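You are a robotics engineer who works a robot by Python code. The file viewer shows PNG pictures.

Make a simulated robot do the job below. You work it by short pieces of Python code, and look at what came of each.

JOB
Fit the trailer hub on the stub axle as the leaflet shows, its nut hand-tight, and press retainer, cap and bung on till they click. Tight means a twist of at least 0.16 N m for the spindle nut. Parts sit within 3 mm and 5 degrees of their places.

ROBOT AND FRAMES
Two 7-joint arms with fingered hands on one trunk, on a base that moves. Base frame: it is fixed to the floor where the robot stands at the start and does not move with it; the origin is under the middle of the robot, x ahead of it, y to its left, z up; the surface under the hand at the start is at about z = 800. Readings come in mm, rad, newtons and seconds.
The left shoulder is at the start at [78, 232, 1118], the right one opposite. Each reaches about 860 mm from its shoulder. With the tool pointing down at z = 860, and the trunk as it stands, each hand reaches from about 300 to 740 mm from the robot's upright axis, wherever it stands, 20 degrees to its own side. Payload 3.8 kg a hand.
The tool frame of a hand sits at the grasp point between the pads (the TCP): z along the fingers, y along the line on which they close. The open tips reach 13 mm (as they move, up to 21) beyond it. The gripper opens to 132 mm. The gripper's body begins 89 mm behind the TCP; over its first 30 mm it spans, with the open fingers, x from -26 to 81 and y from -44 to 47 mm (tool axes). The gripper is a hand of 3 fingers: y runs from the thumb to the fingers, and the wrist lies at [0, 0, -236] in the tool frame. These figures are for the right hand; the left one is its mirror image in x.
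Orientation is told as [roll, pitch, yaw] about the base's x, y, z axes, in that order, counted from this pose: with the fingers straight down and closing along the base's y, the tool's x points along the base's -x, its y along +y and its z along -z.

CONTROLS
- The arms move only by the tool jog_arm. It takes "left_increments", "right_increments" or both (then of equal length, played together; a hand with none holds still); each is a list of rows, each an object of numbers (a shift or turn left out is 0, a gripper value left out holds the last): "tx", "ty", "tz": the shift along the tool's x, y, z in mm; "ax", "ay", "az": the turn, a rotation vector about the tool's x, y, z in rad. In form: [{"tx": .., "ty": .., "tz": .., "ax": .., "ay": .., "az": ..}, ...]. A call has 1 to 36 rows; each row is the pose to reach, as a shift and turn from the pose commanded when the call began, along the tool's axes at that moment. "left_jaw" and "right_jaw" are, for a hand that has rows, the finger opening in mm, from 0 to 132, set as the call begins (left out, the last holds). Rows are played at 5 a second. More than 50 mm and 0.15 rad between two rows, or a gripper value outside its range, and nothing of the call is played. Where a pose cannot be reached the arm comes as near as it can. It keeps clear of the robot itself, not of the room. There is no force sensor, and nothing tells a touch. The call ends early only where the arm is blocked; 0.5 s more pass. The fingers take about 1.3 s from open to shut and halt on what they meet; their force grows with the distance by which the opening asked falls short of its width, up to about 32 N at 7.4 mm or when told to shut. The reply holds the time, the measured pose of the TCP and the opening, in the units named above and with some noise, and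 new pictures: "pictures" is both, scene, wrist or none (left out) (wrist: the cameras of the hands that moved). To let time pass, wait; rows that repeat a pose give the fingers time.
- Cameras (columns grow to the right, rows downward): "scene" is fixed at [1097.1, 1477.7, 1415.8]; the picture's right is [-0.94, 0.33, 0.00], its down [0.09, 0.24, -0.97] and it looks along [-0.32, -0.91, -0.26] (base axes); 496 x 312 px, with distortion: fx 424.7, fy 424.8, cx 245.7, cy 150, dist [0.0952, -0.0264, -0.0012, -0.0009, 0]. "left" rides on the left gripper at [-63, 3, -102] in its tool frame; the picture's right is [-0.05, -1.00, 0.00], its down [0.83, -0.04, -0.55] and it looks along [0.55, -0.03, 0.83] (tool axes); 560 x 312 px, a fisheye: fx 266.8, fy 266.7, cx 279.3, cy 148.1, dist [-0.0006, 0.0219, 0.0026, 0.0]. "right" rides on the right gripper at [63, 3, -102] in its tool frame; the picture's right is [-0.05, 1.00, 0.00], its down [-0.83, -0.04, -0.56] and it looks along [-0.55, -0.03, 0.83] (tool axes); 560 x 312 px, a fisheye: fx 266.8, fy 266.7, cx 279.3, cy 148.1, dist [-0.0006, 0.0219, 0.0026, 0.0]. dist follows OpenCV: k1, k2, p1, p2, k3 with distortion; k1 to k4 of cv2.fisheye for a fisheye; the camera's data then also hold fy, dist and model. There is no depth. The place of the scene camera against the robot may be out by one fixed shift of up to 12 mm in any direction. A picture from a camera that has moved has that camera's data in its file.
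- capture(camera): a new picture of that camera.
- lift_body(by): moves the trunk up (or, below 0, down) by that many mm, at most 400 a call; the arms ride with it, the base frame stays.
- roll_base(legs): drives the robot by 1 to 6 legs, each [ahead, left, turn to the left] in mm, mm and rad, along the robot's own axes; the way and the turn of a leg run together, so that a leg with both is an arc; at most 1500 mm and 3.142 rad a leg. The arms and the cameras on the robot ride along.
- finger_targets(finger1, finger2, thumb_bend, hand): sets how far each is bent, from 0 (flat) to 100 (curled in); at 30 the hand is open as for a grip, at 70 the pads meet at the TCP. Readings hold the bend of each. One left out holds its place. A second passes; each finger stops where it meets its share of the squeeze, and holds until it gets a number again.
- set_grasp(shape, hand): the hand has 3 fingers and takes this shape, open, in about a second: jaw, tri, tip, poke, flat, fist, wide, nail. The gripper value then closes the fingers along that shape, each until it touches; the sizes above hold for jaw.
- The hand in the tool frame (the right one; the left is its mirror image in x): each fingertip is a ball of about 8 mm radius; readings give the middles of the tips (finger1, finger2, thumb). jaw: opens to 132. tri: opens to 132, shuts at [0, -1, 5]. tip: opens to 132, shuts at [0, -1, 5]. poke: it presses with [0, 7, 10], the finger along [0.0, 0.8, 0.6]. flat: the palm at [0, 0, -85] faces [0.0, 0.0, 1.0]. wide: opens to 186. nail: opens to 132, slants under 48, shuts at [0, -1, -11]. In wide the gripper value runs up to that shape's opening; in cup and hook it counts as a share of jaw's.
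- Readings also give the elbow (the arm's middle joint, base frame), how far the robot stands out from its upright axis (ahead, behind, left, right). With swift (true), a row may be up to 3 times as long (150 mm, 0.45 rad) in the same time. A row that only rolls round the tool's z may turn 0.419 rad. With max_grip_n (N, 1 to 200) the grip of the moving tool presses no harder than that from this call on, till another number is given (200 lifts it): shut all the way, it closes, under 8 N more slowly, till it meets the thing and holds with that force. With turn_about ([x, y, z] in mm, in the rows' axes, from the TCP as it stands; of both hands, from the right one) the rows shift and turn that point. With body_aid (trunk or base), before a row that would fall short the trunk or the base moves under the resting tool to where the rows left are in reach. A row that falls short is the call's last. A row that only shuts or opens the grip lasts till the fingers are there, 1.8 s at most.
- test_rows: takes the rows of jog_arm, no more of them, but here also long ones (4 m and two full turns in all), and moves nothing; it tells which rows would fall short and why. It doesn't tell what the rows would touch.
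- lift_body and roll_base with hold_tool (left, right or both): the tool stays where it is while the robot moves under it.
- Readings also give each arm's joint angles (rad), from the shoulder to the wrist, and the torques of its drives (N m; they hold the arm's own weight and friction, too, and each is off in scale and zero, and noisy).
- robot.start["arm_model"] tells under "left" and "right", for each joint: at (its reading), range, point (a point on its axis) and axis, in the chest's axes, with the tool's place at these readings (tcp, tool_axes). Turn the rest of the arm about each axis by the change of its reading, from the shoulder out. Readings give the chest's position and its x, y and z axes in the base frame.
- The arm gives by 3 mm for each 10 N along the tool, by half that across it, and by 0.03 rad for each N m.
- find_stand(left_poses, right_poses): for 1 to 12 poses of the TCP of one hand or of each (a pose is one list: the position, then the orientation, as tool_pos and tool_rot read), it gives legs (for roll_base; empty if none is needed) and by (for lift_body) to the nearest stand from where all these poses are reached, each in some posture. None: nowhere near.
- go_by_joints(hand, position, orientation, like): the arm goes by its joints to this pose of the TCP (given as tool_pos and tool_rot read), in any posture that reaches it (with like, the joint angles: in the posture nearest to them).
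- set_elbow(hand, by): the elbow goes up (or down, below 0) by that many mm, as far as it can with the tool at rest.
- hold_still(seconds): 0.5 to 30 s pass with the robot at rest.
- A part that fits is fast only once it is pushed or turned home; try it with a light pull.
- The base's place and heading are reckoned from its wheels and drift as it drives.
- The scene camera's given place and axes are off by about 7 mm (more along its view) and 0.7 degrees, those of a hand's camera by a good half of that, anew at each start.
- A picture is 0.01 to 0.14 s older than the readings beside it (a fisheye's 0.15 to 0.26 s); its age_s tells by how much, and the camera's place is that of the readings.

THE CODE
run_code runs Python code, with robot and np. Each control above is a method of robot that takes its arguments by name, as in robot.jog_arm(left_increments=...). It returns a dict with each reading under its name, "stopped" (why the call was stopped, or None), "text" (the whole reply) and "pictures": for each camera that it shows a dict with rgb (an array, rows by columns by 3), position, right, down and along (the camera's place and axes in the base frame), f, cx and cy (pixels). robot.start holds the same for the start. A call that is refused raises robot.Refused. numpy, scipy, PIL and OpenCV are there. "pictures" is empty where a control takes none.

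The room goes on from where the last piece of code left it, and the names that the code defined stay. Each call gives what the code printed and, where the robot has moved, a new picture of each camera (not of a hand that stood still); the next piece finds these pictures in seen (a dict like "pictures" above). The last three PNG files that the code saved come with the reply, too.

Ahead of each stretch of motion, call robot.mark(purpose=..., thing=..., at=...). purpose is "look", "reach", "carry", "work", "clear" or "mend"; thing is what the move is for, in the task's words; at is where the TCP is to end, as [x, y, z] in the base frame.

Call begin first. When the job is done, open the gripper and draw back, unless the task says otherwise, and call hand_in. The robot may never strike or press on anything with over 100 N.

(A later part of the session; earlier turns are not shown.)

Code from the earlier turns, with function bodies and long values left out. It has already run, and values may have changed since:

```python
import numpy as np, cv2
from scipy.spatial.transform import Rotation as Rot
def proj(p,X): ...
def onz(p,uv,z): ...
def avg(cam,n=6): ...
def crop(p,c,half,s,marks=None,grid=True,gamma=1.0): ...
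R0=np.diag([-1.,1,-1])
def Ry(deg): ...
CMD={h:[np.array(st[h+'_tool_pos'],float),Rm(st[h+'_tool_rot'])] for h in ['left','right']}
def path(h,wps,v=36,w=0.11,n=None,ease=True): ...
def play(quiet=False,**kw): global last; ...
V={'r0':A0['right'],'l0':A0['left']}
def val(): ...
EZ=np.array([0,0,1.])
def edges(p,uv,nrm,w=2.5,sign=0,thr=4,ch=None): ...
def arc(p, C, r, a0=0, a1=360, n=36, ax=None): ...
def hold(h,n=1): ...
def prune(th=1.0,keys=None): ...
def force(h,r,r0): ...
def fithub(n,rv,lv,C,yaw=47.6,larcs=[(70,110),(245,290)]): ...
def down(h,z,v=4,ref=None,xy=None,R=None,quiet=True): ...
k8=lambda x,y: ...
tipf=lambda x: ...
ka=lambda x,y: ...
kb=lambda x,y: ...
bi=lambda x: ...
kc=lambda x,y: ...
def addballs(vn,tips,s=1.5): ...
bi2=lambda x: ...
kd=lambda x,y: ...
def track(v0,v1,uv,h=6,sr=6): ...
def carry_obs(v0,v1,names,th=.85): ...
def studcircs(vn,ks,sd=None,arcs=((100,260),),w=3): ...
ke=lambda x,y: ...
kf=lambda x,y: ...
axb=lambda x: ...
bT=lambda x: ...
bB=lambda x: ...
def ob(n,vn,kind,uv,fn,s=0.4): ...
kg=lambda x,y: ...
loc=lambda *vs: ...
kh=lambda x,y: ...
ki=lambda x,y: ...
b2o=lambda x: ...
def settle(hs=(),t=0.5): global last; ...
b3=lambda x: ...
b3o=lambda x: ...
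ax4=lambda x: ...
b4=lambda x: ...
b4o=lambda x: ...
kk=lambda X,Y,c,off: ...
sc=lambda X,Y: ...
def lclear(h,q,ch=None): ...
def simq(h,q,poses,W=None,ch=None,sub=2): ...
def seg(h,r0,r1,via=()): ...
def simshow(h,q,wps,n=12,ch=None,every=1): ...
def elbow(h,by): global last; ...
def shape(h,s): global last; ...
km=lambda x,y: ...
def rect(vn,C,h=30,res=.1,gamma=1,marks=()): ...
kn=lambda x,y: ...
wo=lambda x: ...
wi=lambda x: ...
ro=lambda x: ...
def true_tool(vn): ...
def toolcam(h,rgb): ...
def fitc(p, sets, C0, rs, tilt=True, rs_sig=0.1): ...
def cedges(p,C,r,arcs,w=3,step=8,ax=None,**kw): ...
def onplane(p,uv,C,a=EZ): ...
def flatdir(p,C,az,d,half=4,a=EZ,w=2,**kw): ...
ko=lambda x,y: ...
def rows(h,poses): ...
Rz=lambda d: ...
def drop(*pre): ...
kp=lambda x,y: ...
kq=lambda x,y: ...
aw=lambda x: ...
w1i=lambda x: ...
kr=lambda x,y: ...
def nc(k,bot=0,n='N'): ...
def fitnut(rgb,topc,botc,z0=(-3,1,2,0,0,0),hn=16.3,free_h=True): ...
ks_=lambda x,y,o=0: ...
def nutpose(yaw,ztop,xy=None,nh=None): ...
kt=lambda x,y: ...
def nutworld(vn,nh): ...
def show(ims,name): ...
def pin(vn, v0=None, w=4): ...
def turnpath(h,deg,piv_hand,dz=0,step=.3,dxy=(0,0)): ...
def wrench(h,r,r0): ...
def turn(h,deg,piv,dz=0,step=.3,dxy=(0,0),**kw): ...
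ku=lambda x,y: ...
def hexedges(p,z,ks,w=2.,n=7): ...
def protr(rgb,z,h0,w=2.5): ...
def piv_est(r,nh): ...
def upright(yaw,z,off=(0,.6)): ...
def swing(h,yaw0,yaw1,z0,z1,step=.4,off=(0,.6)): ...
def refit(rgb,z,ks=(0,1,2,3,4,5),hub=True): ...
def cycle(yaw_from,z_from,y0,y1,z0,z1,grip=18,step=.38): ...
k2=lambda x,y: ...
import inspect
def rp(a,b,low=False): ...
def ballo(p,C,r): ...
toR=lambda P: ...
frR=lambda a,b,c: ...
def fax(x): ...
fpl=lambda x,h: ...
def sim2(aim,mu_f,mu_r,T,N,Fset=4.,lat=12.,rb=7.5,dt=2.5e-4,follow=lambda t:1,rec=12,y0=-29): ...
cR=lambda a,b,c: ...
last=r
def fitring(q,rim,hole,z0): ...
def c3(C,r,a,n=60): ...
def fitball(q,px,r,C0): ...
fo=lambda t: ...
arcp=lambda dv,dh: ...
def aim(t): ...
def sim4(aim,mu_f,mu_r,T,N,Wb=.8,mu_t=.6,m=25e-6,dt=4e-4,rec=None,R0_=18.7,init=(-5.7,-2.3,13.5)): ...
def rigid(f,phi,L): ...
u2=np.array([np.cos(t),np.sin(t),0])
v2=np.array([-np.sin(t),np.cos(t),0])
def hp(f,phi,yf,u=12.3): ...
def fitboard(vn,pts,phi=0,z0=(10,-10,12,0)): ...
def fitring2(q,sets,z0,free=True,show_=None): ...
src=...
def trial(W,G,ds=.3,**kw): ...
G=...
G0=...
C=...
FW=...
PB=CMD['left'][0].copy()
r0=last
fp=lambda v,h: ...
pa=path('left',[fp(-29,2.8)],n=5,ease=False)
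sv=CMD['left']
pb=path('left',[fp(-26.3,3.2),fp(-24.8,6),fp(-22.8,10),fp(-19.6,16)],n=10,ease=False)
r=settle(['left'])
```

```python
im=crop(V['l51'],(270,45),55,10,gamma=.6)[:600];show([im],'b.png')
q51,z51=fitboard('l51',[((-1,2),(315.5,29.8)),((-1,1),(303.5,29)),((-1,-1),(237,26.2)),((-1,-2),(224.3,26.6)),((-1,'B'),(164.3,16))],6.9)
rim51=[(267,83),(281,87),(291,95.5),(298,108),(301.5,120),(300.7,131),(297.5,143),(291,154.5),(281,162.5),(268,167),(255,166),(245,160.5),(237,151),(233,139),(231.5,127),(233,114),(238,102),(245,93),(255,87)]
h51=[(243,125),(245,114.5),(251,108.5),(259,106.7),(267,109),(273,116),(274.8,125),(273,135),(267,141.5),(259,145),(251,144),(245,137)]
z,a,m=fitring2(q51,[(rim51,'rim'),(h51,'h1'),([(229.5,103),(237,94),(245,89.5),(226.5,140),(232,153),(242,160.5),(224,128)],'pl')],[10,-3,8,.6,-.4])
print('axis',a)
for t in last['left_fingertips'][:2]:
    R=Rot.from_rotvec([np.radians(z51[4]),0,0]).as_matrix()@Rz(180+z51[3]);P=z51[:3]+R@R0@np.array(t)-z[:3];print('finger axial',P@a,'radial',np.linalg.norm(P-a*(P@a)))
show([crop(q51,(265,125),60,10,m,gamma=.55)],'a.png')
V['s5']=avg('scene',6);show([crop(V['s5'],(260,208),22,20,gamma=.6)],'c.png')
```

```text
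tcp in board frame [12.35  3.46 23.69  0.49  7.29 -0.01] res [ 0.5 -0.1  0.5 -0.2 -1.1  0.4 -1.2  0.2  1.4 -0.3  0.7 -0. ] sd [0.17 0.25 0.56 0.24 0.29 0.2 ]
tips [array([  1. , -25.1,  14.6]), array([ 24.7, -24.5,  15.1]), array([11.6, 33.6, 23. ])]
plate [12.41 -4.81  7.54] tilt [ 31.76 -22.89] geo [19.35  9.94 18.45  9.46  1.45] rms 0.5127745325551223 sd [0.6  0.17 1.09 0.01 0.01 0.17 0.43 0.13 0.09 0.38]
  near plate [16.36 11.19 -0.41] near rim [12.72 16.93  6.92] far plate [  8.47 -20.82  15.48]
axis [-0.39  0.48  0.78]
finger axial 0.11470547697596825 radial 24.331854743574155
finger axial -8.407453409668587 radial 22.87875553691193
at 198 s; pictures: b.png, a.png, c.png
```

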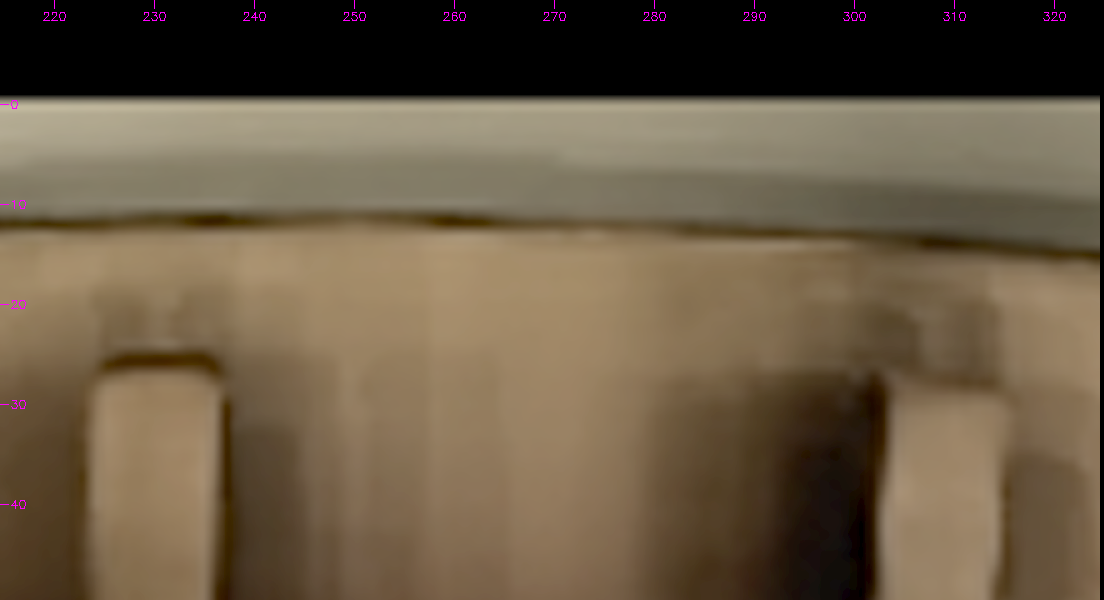

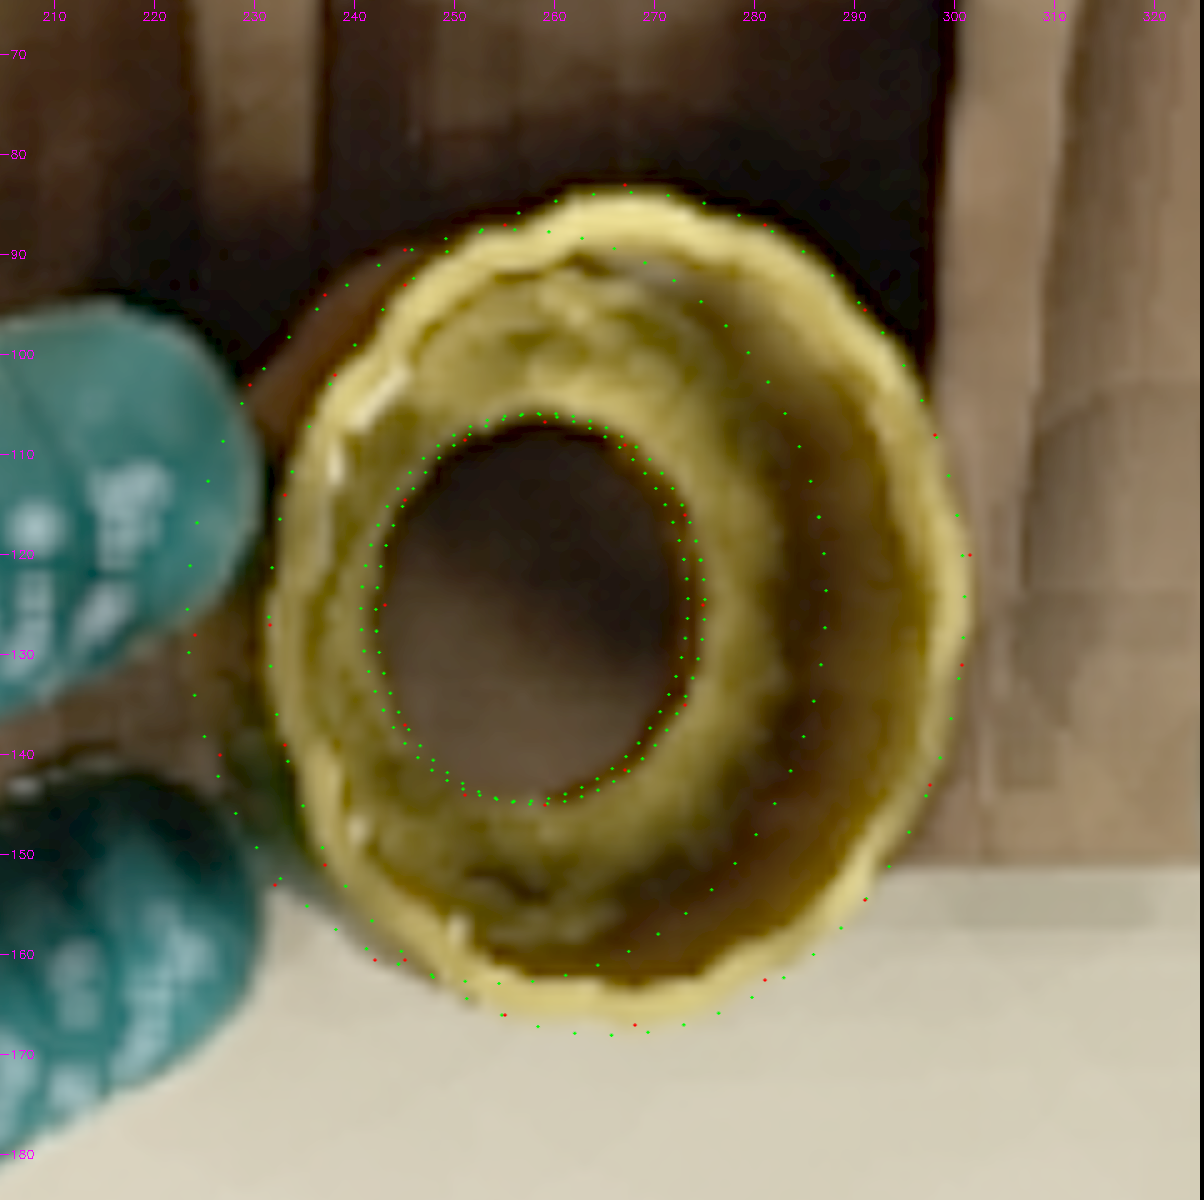

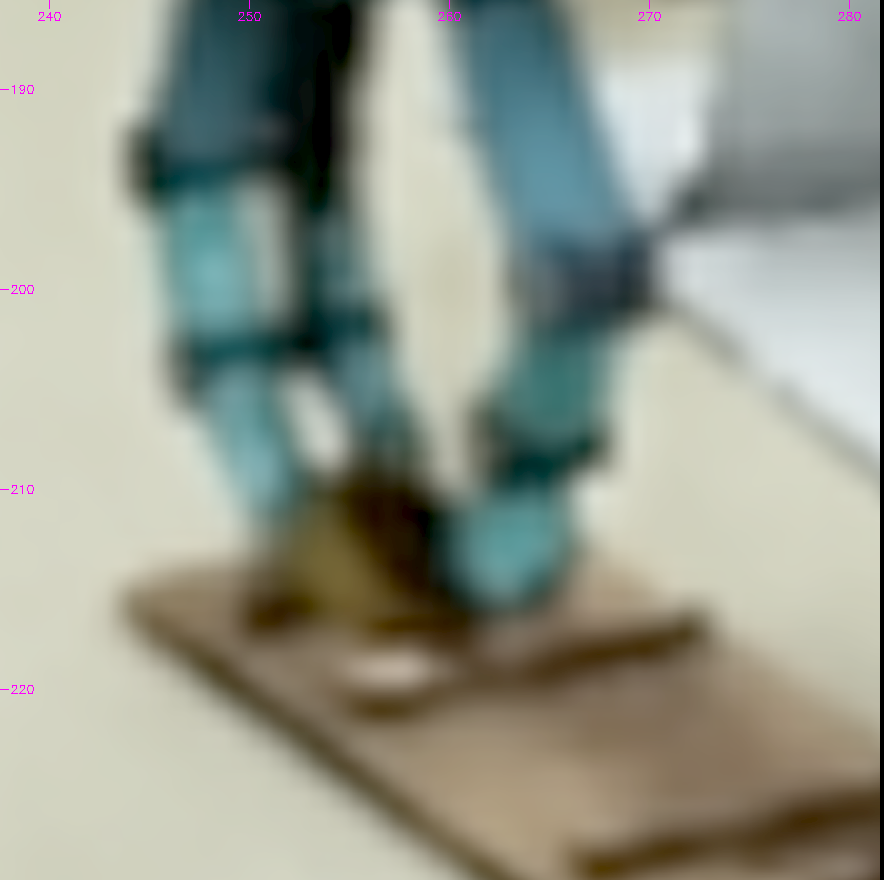

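```python
PB=CMD['left'][0].copy();r0=last
fp=lambda v,h:(PB+v2*(v+24.8)+EZ*(h-15.5),None)
r=play(left=path('left',[fp(-21.3,20.3),fp(-17.3,25),fp(-12,29.6),fp(-5.5,34.2)],n=10,ease=False));print(force('left',r,r0))
r=settle(['left']);print(force('left',r,r0),r['left_fingertips'])
V['l52']=avg('left',6)
show([crop(V['l52'],(250,95),95,10,gamma=.55)],'a.png')
```

```text
left pos [609.6 294.1 859.7] err [-1.37 -0.42 -0.28] rpy° [  -6.82    0.   -169.94] w 41.7 bend [57.0, 57.0, 57.0]
   q [2.197, 1.0, -2.105, 1.243, -1.114, 1.213, 2.26] tq [16.55, 2.53, 3.02, -2.33, -0.14, 0.31, 0.01] elb [359.0, 371.5, 1206.2]
   t 200.5 stopped None chest [32.8, -0.1, 1103.8]
[ 0.61 -0.47  0.22]
left pos [609.6 294.1 859.9] err [-1.37 -0.42 -0.08] rpy° [  -6.82    0.   -169.94] w 42.3 bend [57.0, 58.0, 57.0]
   q [2.197, 1.0, -2.105, 1.243, -1.114, 1.213, 2.262] tq [16.45, 2.16, 3.29, -2.11, -0.17, 0.14, -0.02] elb [359.0, 371.5, 1206.2]
   t 201.0 stopped None chest [32.8, 0.0, 1103.8]
[ 0.01 -0.09  0.85] [[-11.6, 29.4, 5.4], [12.1, 27.8, 4.7], [-0.5, -29.8, 4.5]]
at 201 s; pictures: scene, left, a.png
```

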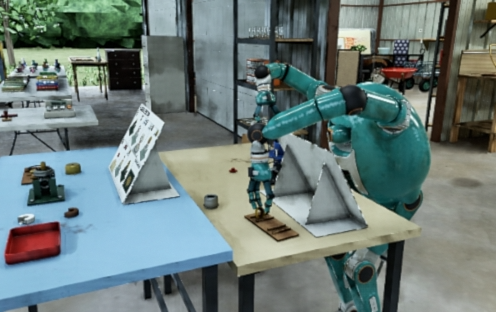

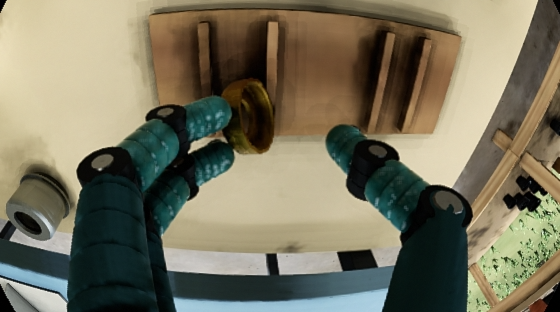

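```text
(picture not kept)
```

```python
q52,z52=fitboard('l52',[((-1,2),(278,21.3)),((-1,1),(267.3,21.2)),((-1,-1),(208.3,22)),((-1,-2),(197.5,23)),((-1,'B'),(149.5,14.3))],6.9)
rim52=[(253,78.3),(259,80),(265,88),(270,100),(273,112),(273.7,124),(272.7,138),(268,149),(260,153.3),(253,149),(247,141),(241.5,128),(238.7,114),(238.5,102),(241,89),(246,81)]
pl52=[(221,94),(226,86.5),(233,81.5),(222,129),(227,140),(233,148.5),(240,153)]
z,a,m=fitring2(q52,[(rim52,'rim'),(pl52,'pl')],[10,3,17,1.1,-.3])
print('axis',a)
for t in last['left_fingertips'][:2]:
    R=Rot.from_rotvec([np.radians(z52[4]),0,0]).as_matrix()@Rz(180+z52[3]);P=z52[:3]+R@R0@np.array(t)-z[:3];print('finger axial',P@a,'radial',np.linalg.norm(P-a*(P@a)))
show([crop(q52,(250,115),55,10,m,gamma=.55)],'a.png')
```

```text
tcp in board frame [12.66 18.09 44.13 -0.13  6.99 -0.02] res [ 0.2  0.2  0.1  0.  -0.3 -0.1 -0.3 -0.6  0.4  0.4  0.1 -0. ] sd [0.26 0.34 0.77 0.28 0.29 0.2 ]
tips [array([  1. , -10.4,  35.2]), array([24.7, -9. , 36.1]), array([12.2, 48.2, 43.3])]
plate [12.57  1.26 19.43] tilt [ 66.12 -18.92] geo [18.86 10.51 18.42  9.75  1.5 ] rms 0.43608163402548955 sd [0.68 0.22 1.31 0.01 0.01 0.21 0.3  0.14 0.15 0.5 ]
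  near plate [22.79 10.44  7.35] near rim [19.7  19.81 11.01] far plate [ 2.34 -7.92 31.52]
axis [-0.32  0.87  0.38]
finger axial -0.30171337553393723 radial 22.765969586827243
finger axial -6.394333907096385 radial 22.084920838601803
at 201 s; pictures: a.png
```

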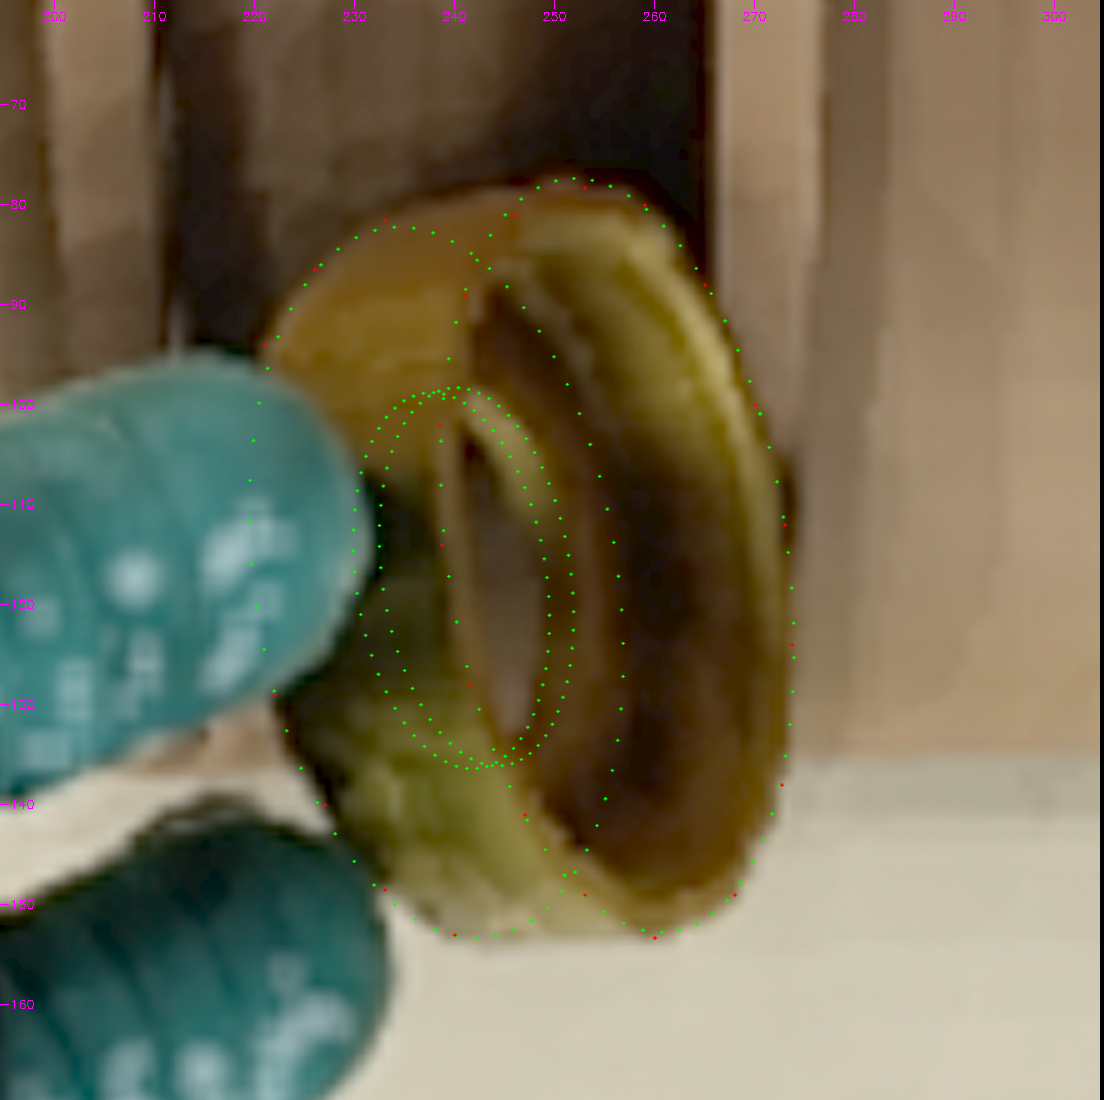

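```python
PB=CMD['left'][0].copy();r0=last
fp=lambda v,h:(PB+v2*(v+9.8)+EZ*(h-35.5),None)
r=play(left=path('left',[fp(-3.5,38.1),fp(2.5,40),fp(9,41.2),fp(15,41.7),fp(24,41.3),fp(33,39),fp(39,38),fp(43,43)],n=15,ease=False));print(force('left',r,r0))
r=settle(['left'])
V['l53']=avg('left',6)
show([crop(V['l53'],(250,95),95,10,gamma=.55)],'a.png')
```

```text
left pos [601.7 346.7 867.8] err [-0.14  0.17  0.32] rpy° [  -6.93    0.   -169.94] w 42.7 bend [57.0, 57.0, 57.0]
   q [2.231, 1.107, -2.155, 1.271, -1.11, 1.21, 2.173] tq [16.25, 2.21, 3.68, -2.61, -0.1, 0.17, -0.05] elb [339.5, 400.0, 1212.8]
   t 204.5 stopped None chest [33.7, 1.0, 1100.9]
[ 0.07  0.13 -0.59]
left pos [601.8 346.8 867.9] err [-0.04  0.27  0.42] rpy° [  -6.93    0.   -169.82] w 42.7 bend [57.0, 57.0, 57.0]
   q [2.231, 1.107, -2.155, 1.271, -1.11, 1.21, 2.173] tq [15.79, 1.6, 3.53, -2.42, -0.13, 0.06, -0.02] elb [339.5, 400.0, 1212.8]
   t 205.0 stopped None chest [33.7, 1.0, 1100.9]
at 205 s; pictures: scene, left, a.png
```

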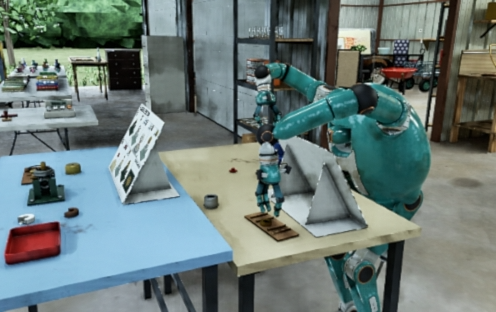

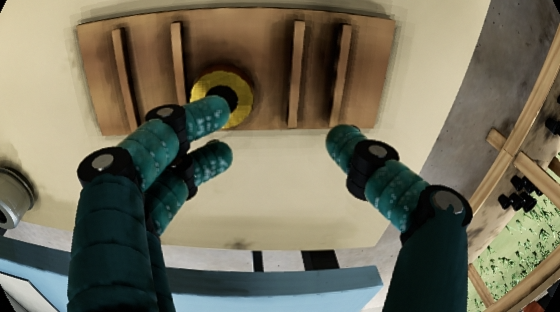

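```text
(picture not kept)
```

```python
show([crop(V['l53'],(130,40),62,8,gamma=.6)[150:750]],'b.png')
q53,z53=fitboard('l53',[((-1,2),(179.8,21.8)),((-1,1),(170.2,23.3)),((-1,-1),(120.7,29.2)),((-1,-2),(111.6,30.7)),((-1,'B'),(77.3,24.3))],6.9,z0=(12,70,52,0))
print('board origin now',(np.array(last['left_tool_pos'])-u2*z53[0]-v2*z53[1]-EZ*z53[2]).round(1),'was',val()['RL'][:3])
C0=np.array([12,42,4.5])
for ww in [5,2]:
    e1=edges(q53,*arc(q53,C0,18.45,0,360,48),w=ww);e1=e1[~((e1[:,0]<230)&(e1[:,1]>99))]
    e2=edges(q53,*arc(q53,C0,9.75,0,360,36),w=ww);e2=e2[~((e2[:,0]<232)&(e2[:,1]>93))]
    z,sd=fitc(q53,[(e1,0,0),(e2,1,0)],C0,[18.45,9.75],rs_sig=[.1,.3]);C0=z[:3];print(z,sd)
for zz in [4,5,6]:
    print(zz,onz(q53,proj(q53,C0)[0],zz))
show([crop(q53,(222,98),45,10,[(arc(q53,C0,18.45,n=60)[0],(0,255,0)),(arc(q53,C0-EZ*11,19.4,n=60)[0],(0,255,255)),e1,e2],gamma=.55)],'a.png')
```

```text
tcp in board frame [12.13 71.27 52.33  0.05  6.91 -0.02] res [ 0.2  0.6 -0.  -0.1 -0.5 -0.5  0.1 -0.8  0.2  0.8  0.  -0.1] sd [0.52 0.47 1.23 0.3  0.3  0.2 ]
tips [array([-0.3, 43.1, 43.2]), array([24.2, 43.5, 44.1]), array([ 11.6, 101.4,  51.4])]
board origin now [602.2 274.5 815.6] was [608.37 241.93 815.87]
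[11.97 42.86  5.86 -0.02 -0.01 18.44  9.87] [0.49 0.12 1.19 0.04 0.03 0.1  0.1 ]
[11.97 42.9   5.55  0.    0.01 18.45  9.84] [0.5  0.12 1.23 0.04 0.03 0.1  0.1 ]
4 [12.64 42.76  4.  ]
5 [12.2  42.85  5.  ]
6 [11.76 42.94  6.  ]
at 205 s; pictures: b.png, a.png
```

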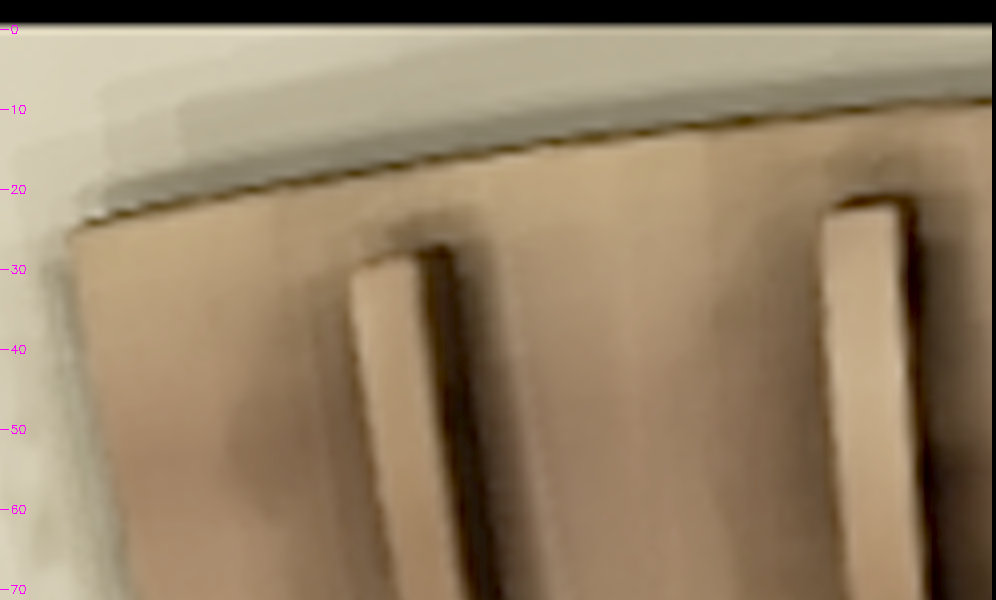

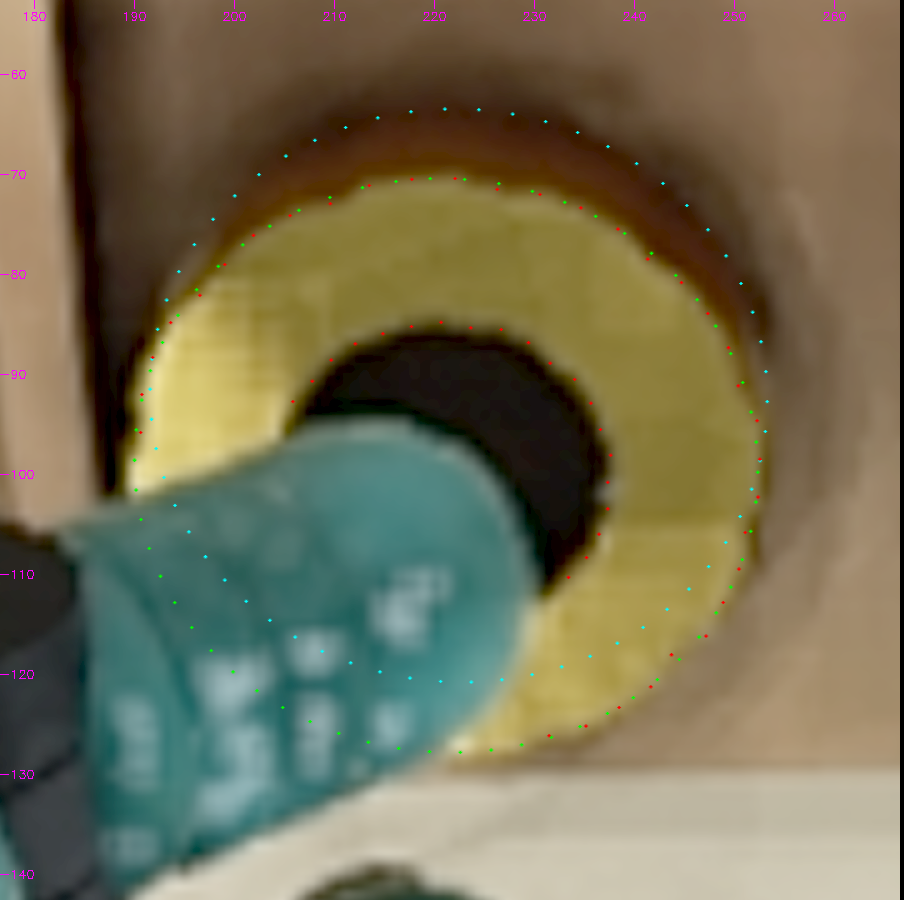

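```python
RC=np.array([606.8,318.8,820.6])
robot.mark(purpose='reach',thing='retainer',at=[606.8,318.8,805.5])
shape('left','nail')
pp=path('left',[((605,326,858),Ry(135)),((RC[0],RC[1],830),Ry(95))],v=20,w=.13)
r=play(left=pp,left_jaw=45,max_grip_n=5)
r=settle(['left']);print(r['left_fingertips'])
V['l54']=avg('left',6)
p=toolcam('left',V['l54']['rgb']);C0=np.array([0,0,-9.5])
for ww in [7,3,2]:
    e1=edges(p,*arc(p,C0,18.45,0,360,48),w=ww);e2=edges(p,*arc(p,C0,9.8,0,360,36),w=ww)
    z,sd=fitc(p,[(e1,0,0),(e2,1,0)],C0,[18.45,9.8],rs_sig=[.1,.3]);C0=z[:3];print(z,sd)
show([crop(p,(280,130),85,9,[(arc(p,C0,18.45,n=60)[0],(0,255,0)),e1,e2],gamma=.6)],'a.png')
```

```text
nail 131.7 [31.0, 31.0, 31.0] [[-12.5, 73.5, 6.1], [12.5, 73.0, 5.5], [0.7, -75.4, 5.4]]
left pos [606.1 321.8 830.6] err [-0.7  3.   0.6] rpy° [ 0.23  0.   95.17] w 43.8 bend [60.0, 60.0, 42.0]
   q [2.044, 1.133, -1.915, 1.264, -1.173, 1.183, 0.529] tq [15.65, 3.57, 4.48, -1.1, -0.1, 0.07, -0.03] elb [344.8, 416.7, 1168.1]
   t 209.6 stopped None chest [33.6, 0.6, 1100.3]
left pos [606.  321.8 830.7] err [-0.8  3.   0.7] rpy° [ 0.23  0.11 95.28] w 43.8 bend [60.0, 60.0, 42.0]
   q [2.044, 1.134, -1.915, 1.265, -1.173, 1.183, 0.531] tq [16.31, 3.75, 4.3, -1.49, -0.06, 0.01, 0.05] elb [344.8, 416.7, 1168.1]
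   t 210.1 stopped None chest [33.6, 0.6, 1100.3]
[[-11.7, 29.4, -11.1], [12.3, 30.2, -10.8], [-0.4, -31.3, -11.4]]
[ 0.12 -0.18 -8.76 -0.01 -0.02 18.45  9.87] [0.46 0.07 0.79 0.01 0.01 0.1  0.08]
[ 0.05 -0.22 -8.88 -0.01 -0.01 18.45  9.87] [0.46 0.07 0.79 0.01 0.01 0.1  0.08]
[-0.01 -0.24 -8.98 -0.01 -0.01 18.45  9.88] [0.45 0.07 0.78 0.01 0.01 0.1  0.08]
at 210 s; pictures: scene, left, a.png
```

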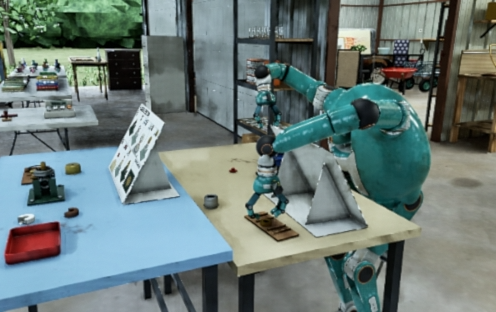

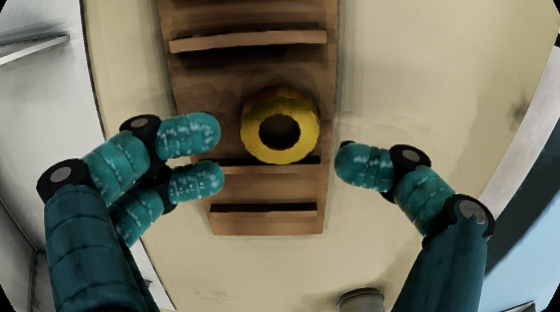

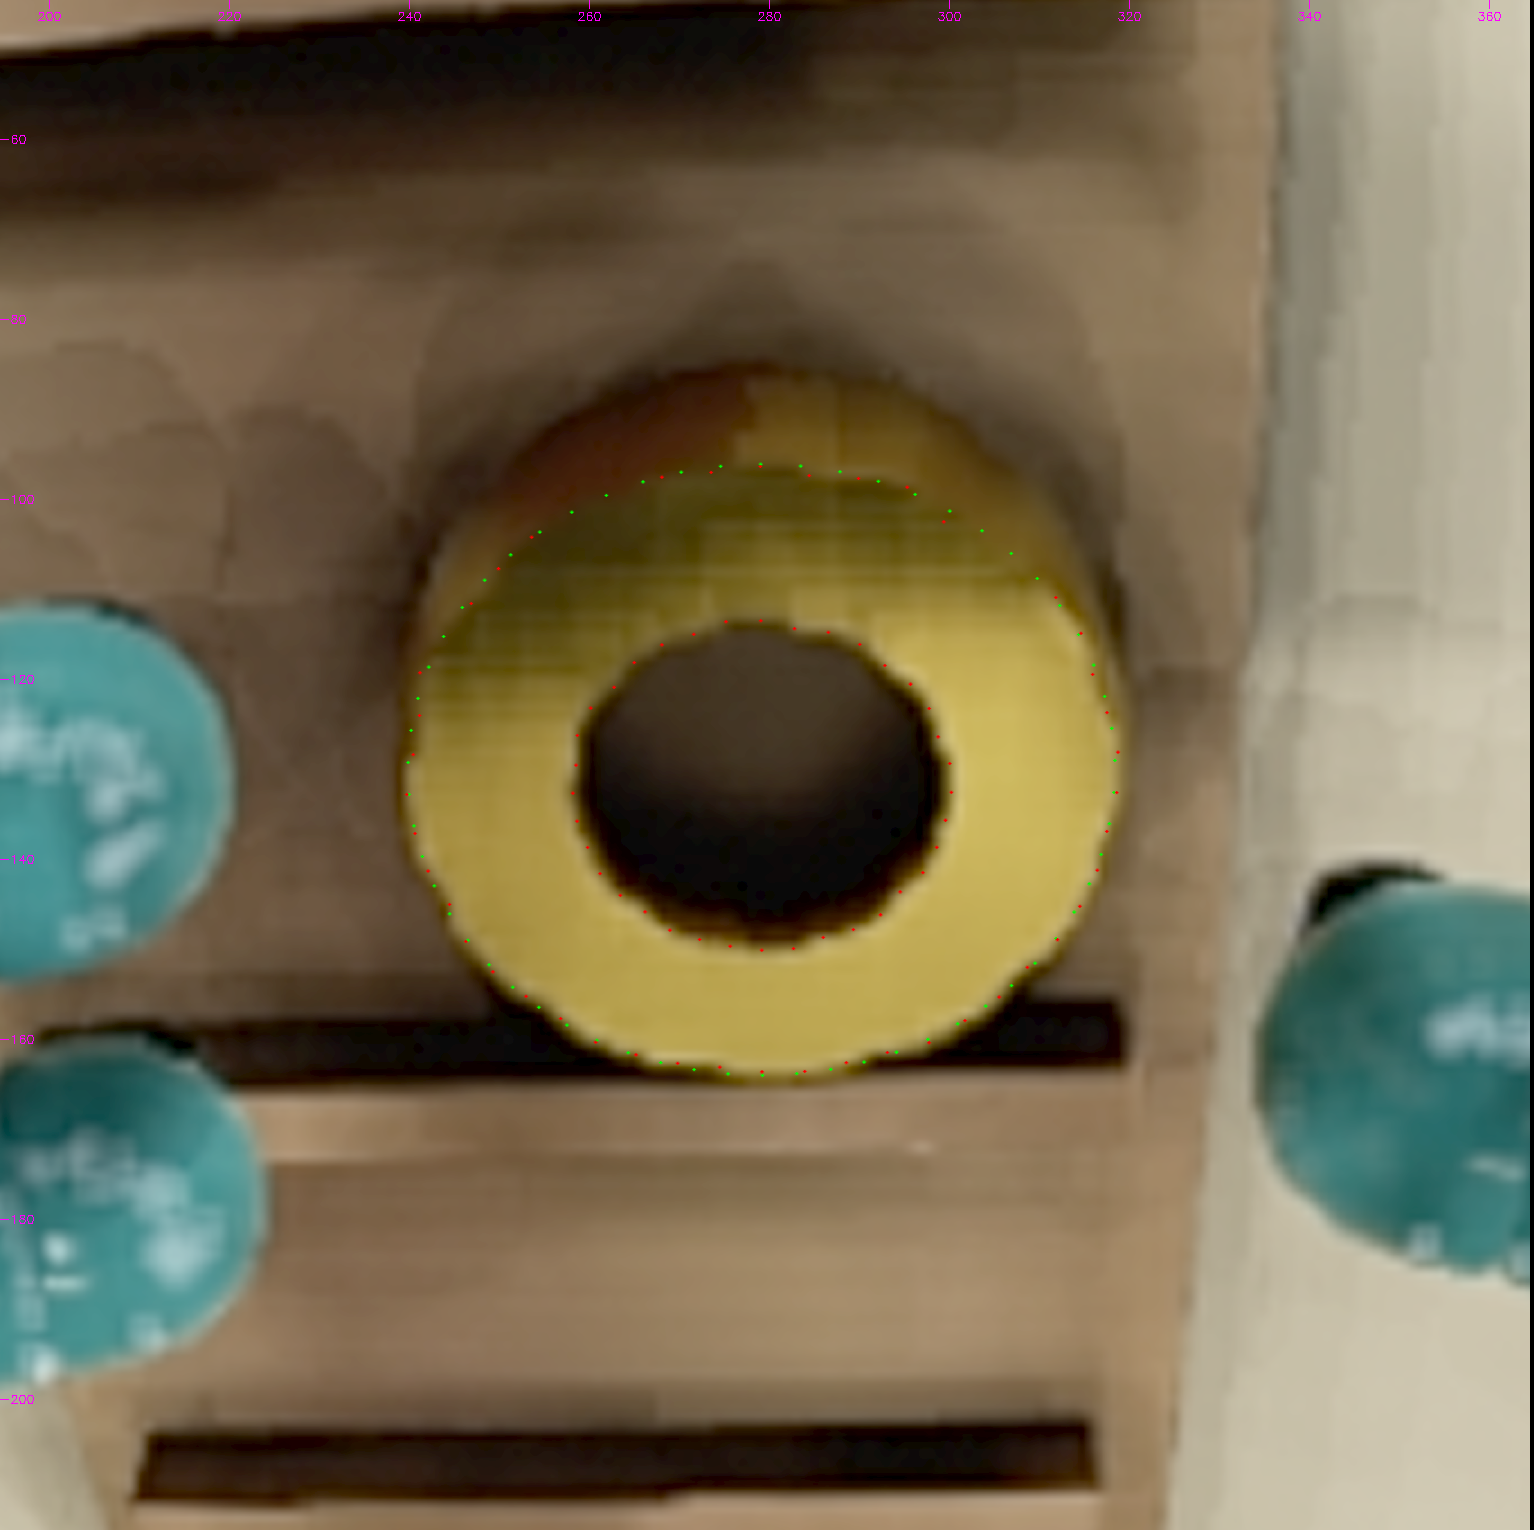

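```python
r0=last
down('left',807.5,v=8,ref=r0)
r1=last
down('left',805.3,v=2,ref=r1)
V['l55']=avg('left',4)
p=toolcam('left',V['l55']['rgb']);C0=np.array([0,0,15.])
for ww in [7,3,2]:
    e1=edges(p,*arc(p,C0,18.45,0,360,48),w=ww);e2=edges(p,*arc(p,C0,9.8,0,360,36),w=ww)
    z,sd=fitc(p,[(e1,0,0),(e2,1,0)],C0,[18.45,9.8],rs_sig=[.1,.3]);C0=z[:3]
print(z,sd,last['left_fingertips'],last['left_joint torques'],r1['left_joint torques'])
show([crop(p,(280,150),85,9,[(arc(p,C0,18.45,n=60)[0],(0,255,0)),e1,e2],gamma=.6)],'a.png')
```

```text
z 807.5 err [-1.3  0.  -1.8] F [-0.3 -0.4  0.8] w 43.8 rpy [ 0.2  0.1 95.3] 
z 805.3 err [ 0.6 -0.4  0.9] F [0.2 0.  1. ] w 43.8 rpy [ 0.2  0.1 95.3] 
[ 0.04  0.49 14.59 -0.01  0.01 18.44  9.9 ] [0.42 0.06 0.57 0.01 0.01 0.1  0.08] [[-11.7, 29.4, -11.1], [12.3, 30.2, -10.8], [-0.4, -31.3, -11.4]] [15.24, 4.12, 3.82, -1.28, -0.12, 0.0, 0.01] [15.93, 4.28, 3.9, -1.55, -0.12, -0.05, 0.04]
at 212 s; pictures: scene, left, a.png
```

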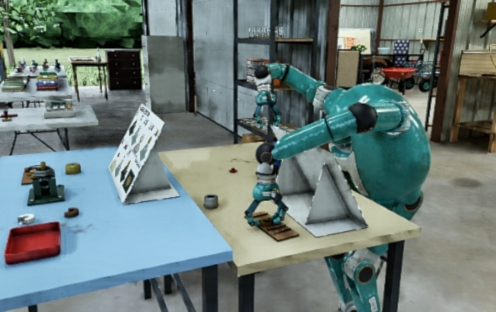

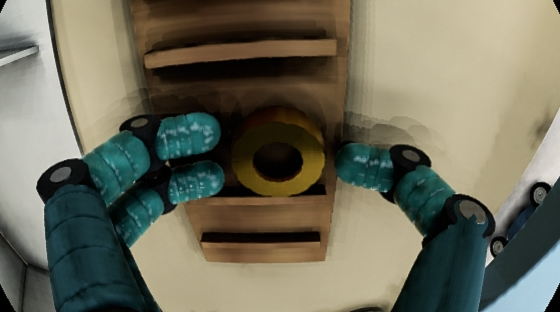

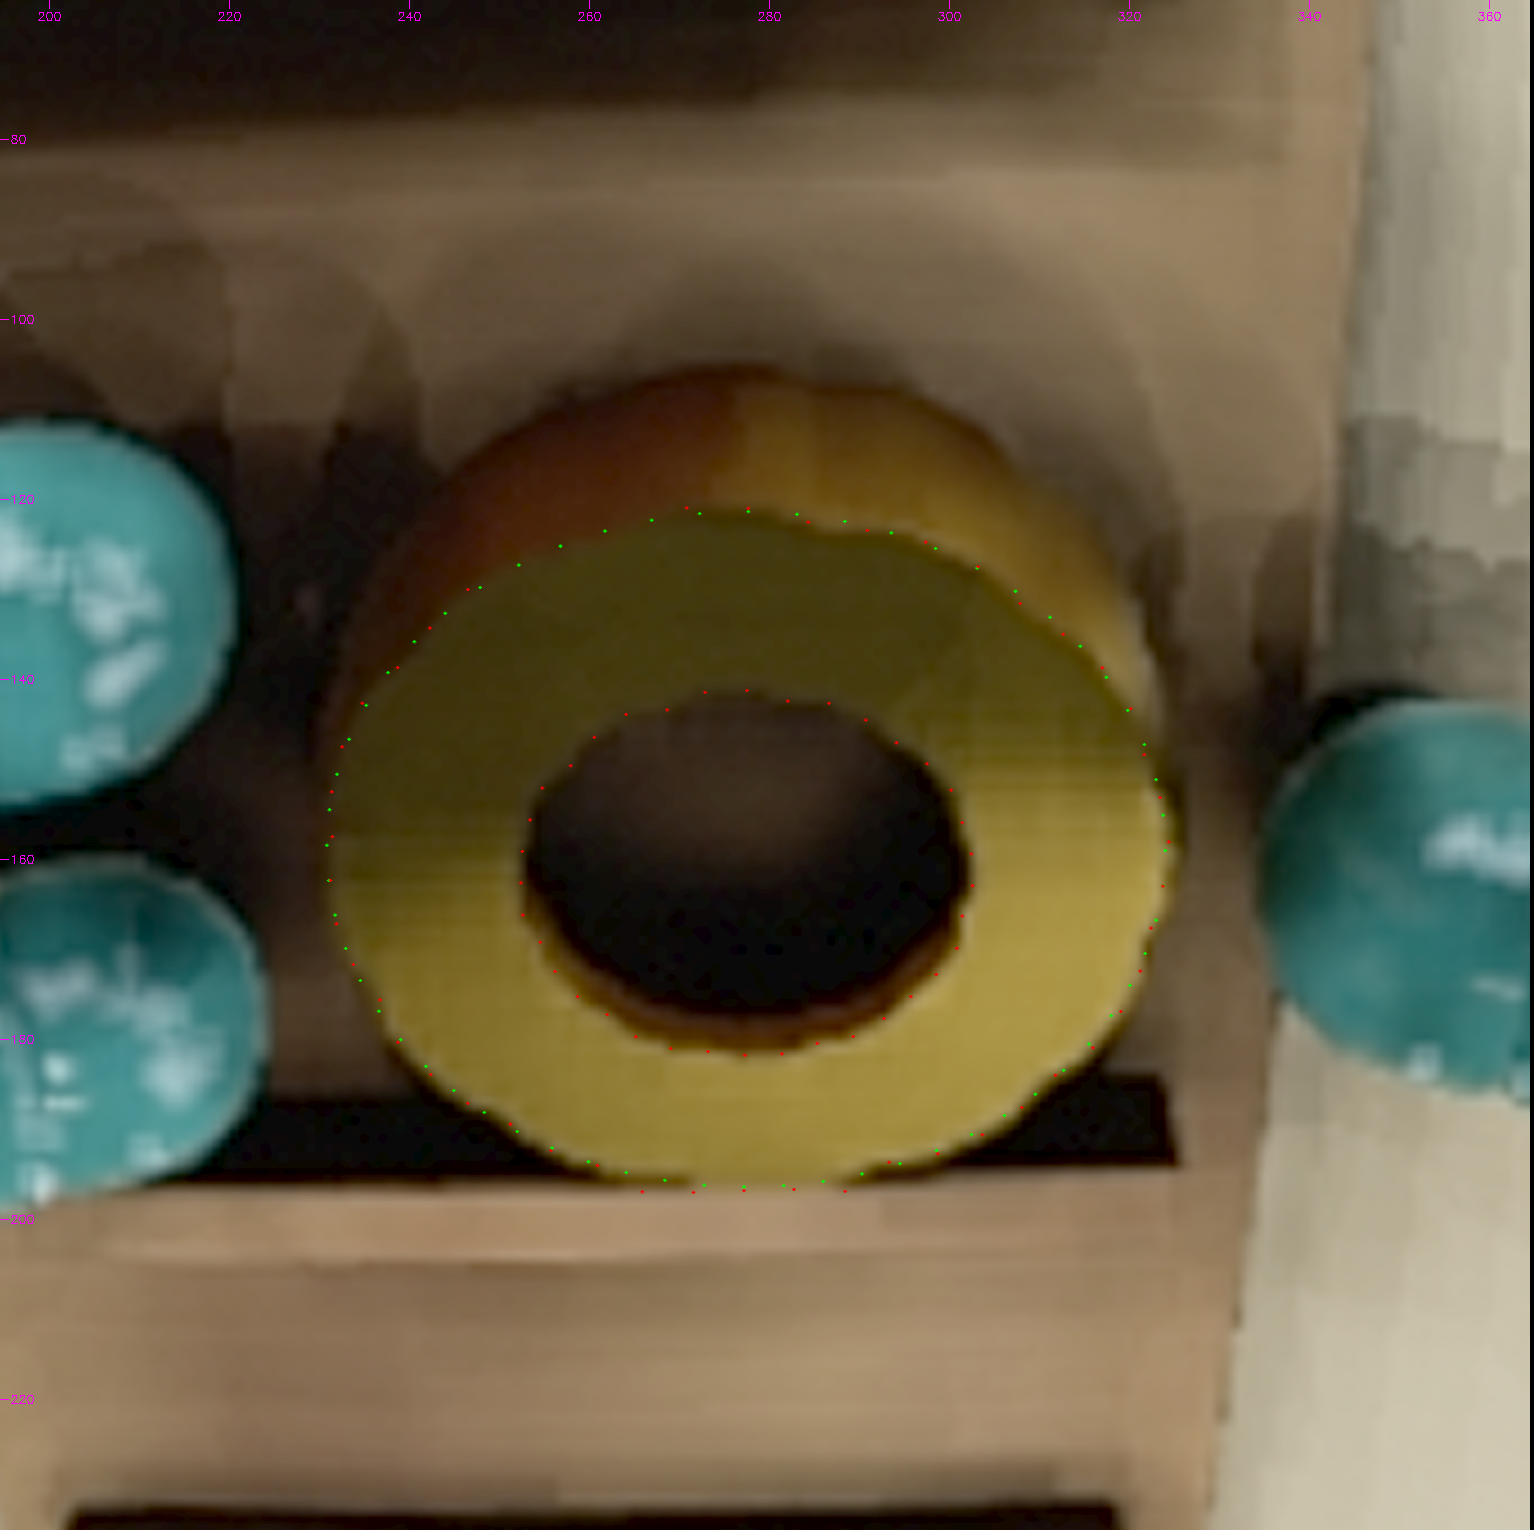

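```python
def inhand(vn,C0,h='left',rs=(18.45,9.85),arcs=((0,360),),showit=True,half=85):
    p=toolcam(h,V[vn]['rgb']);C0=np.array(C0,float)
    for ww in [6,3,2]:
        e1=np.vstack([edges(p,*arc(p,C0,rs[0],a,b,int((b-a)/7)),w=ww) for a,b in arcs]);e2=edges(p,*arc(p,C0,rs[1],0,360,36),w=ww)
        z,sd=fitc(p,[(e1,0,0),(e2,1,0)],C0,list(rs),rs_sig=[.05,.05]);C0=z[:3]
    print(vn,'top centre',z[:3],'tilt°',np.degrees(z[3:5]).round(1),'sd',sd[:5])
    if showit: show([crop(p,(280,150),half,9,[(arc(p,C0,rs[0],n=60)[0],(0,255,0)),e1,e2],gamma=.6)],'a.png')
    return z
r0=last
down('left',804.7,v=2,ref=r0)
r=play(left=hold('left',1),left_jaw=0,max_grip_n=5)
r=settle(['left']);print(r['left_fingertips'])
V['l56']=avg('left',4);z=inhand('l56',[0,0,15])
```

```text
z 804.7 err [-1.2  0.4  0.4] F [0.8 0.1 1. ] w 43.9 rpy [ 0.2  0.1 95.3] 
left pos [606.6 319.6 806.6] err [-0.2  0.8  1.9] rpy° [ 0.23  0.11 95.28] w 35.0 bend [65.0, 65.0, 49.0]
   q [1.997, 1.112, -1.915, 1.25, -1.183, 1.14, 0.531] tq [15.36, 3.62, 3.43, -1.36, -0.12, -0.13, 0.06] elb [344.3, 412.7, 1159.9]
   t 213.4 stopped None chest [33.3, 0.5, 1100.4]
left pos [606.4 320.  805.1] err [-0.4  1.2  0.4] rpy° [ 0.23  0.11 95.28] w 34.1 bend [65.0, 65.0, 47.0]
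   q [1.995, 1.112, -1.915, 1.248, -1.183, 1.14, 0.531] tq [15.65, 3.24, 4.07, -1.78, -0.07, 0.07, -0.04] elb [344.3, 412.7, 1159.9]
   t 213.9 stopped None chest [33.5, 0.6, 1100.3]
[[-11.6, 23.4, -11.3], [12.4, 23.8, -11.4], [-0.2, -26.5, -13.0]]
l56 top centre [ 0.37  0.52 17.07] tilt° [-0.6 -0.4] sd [0.33 0.07 0.44 0.01 0.01]
at 214 s; pictures: scene, left, a.png
```

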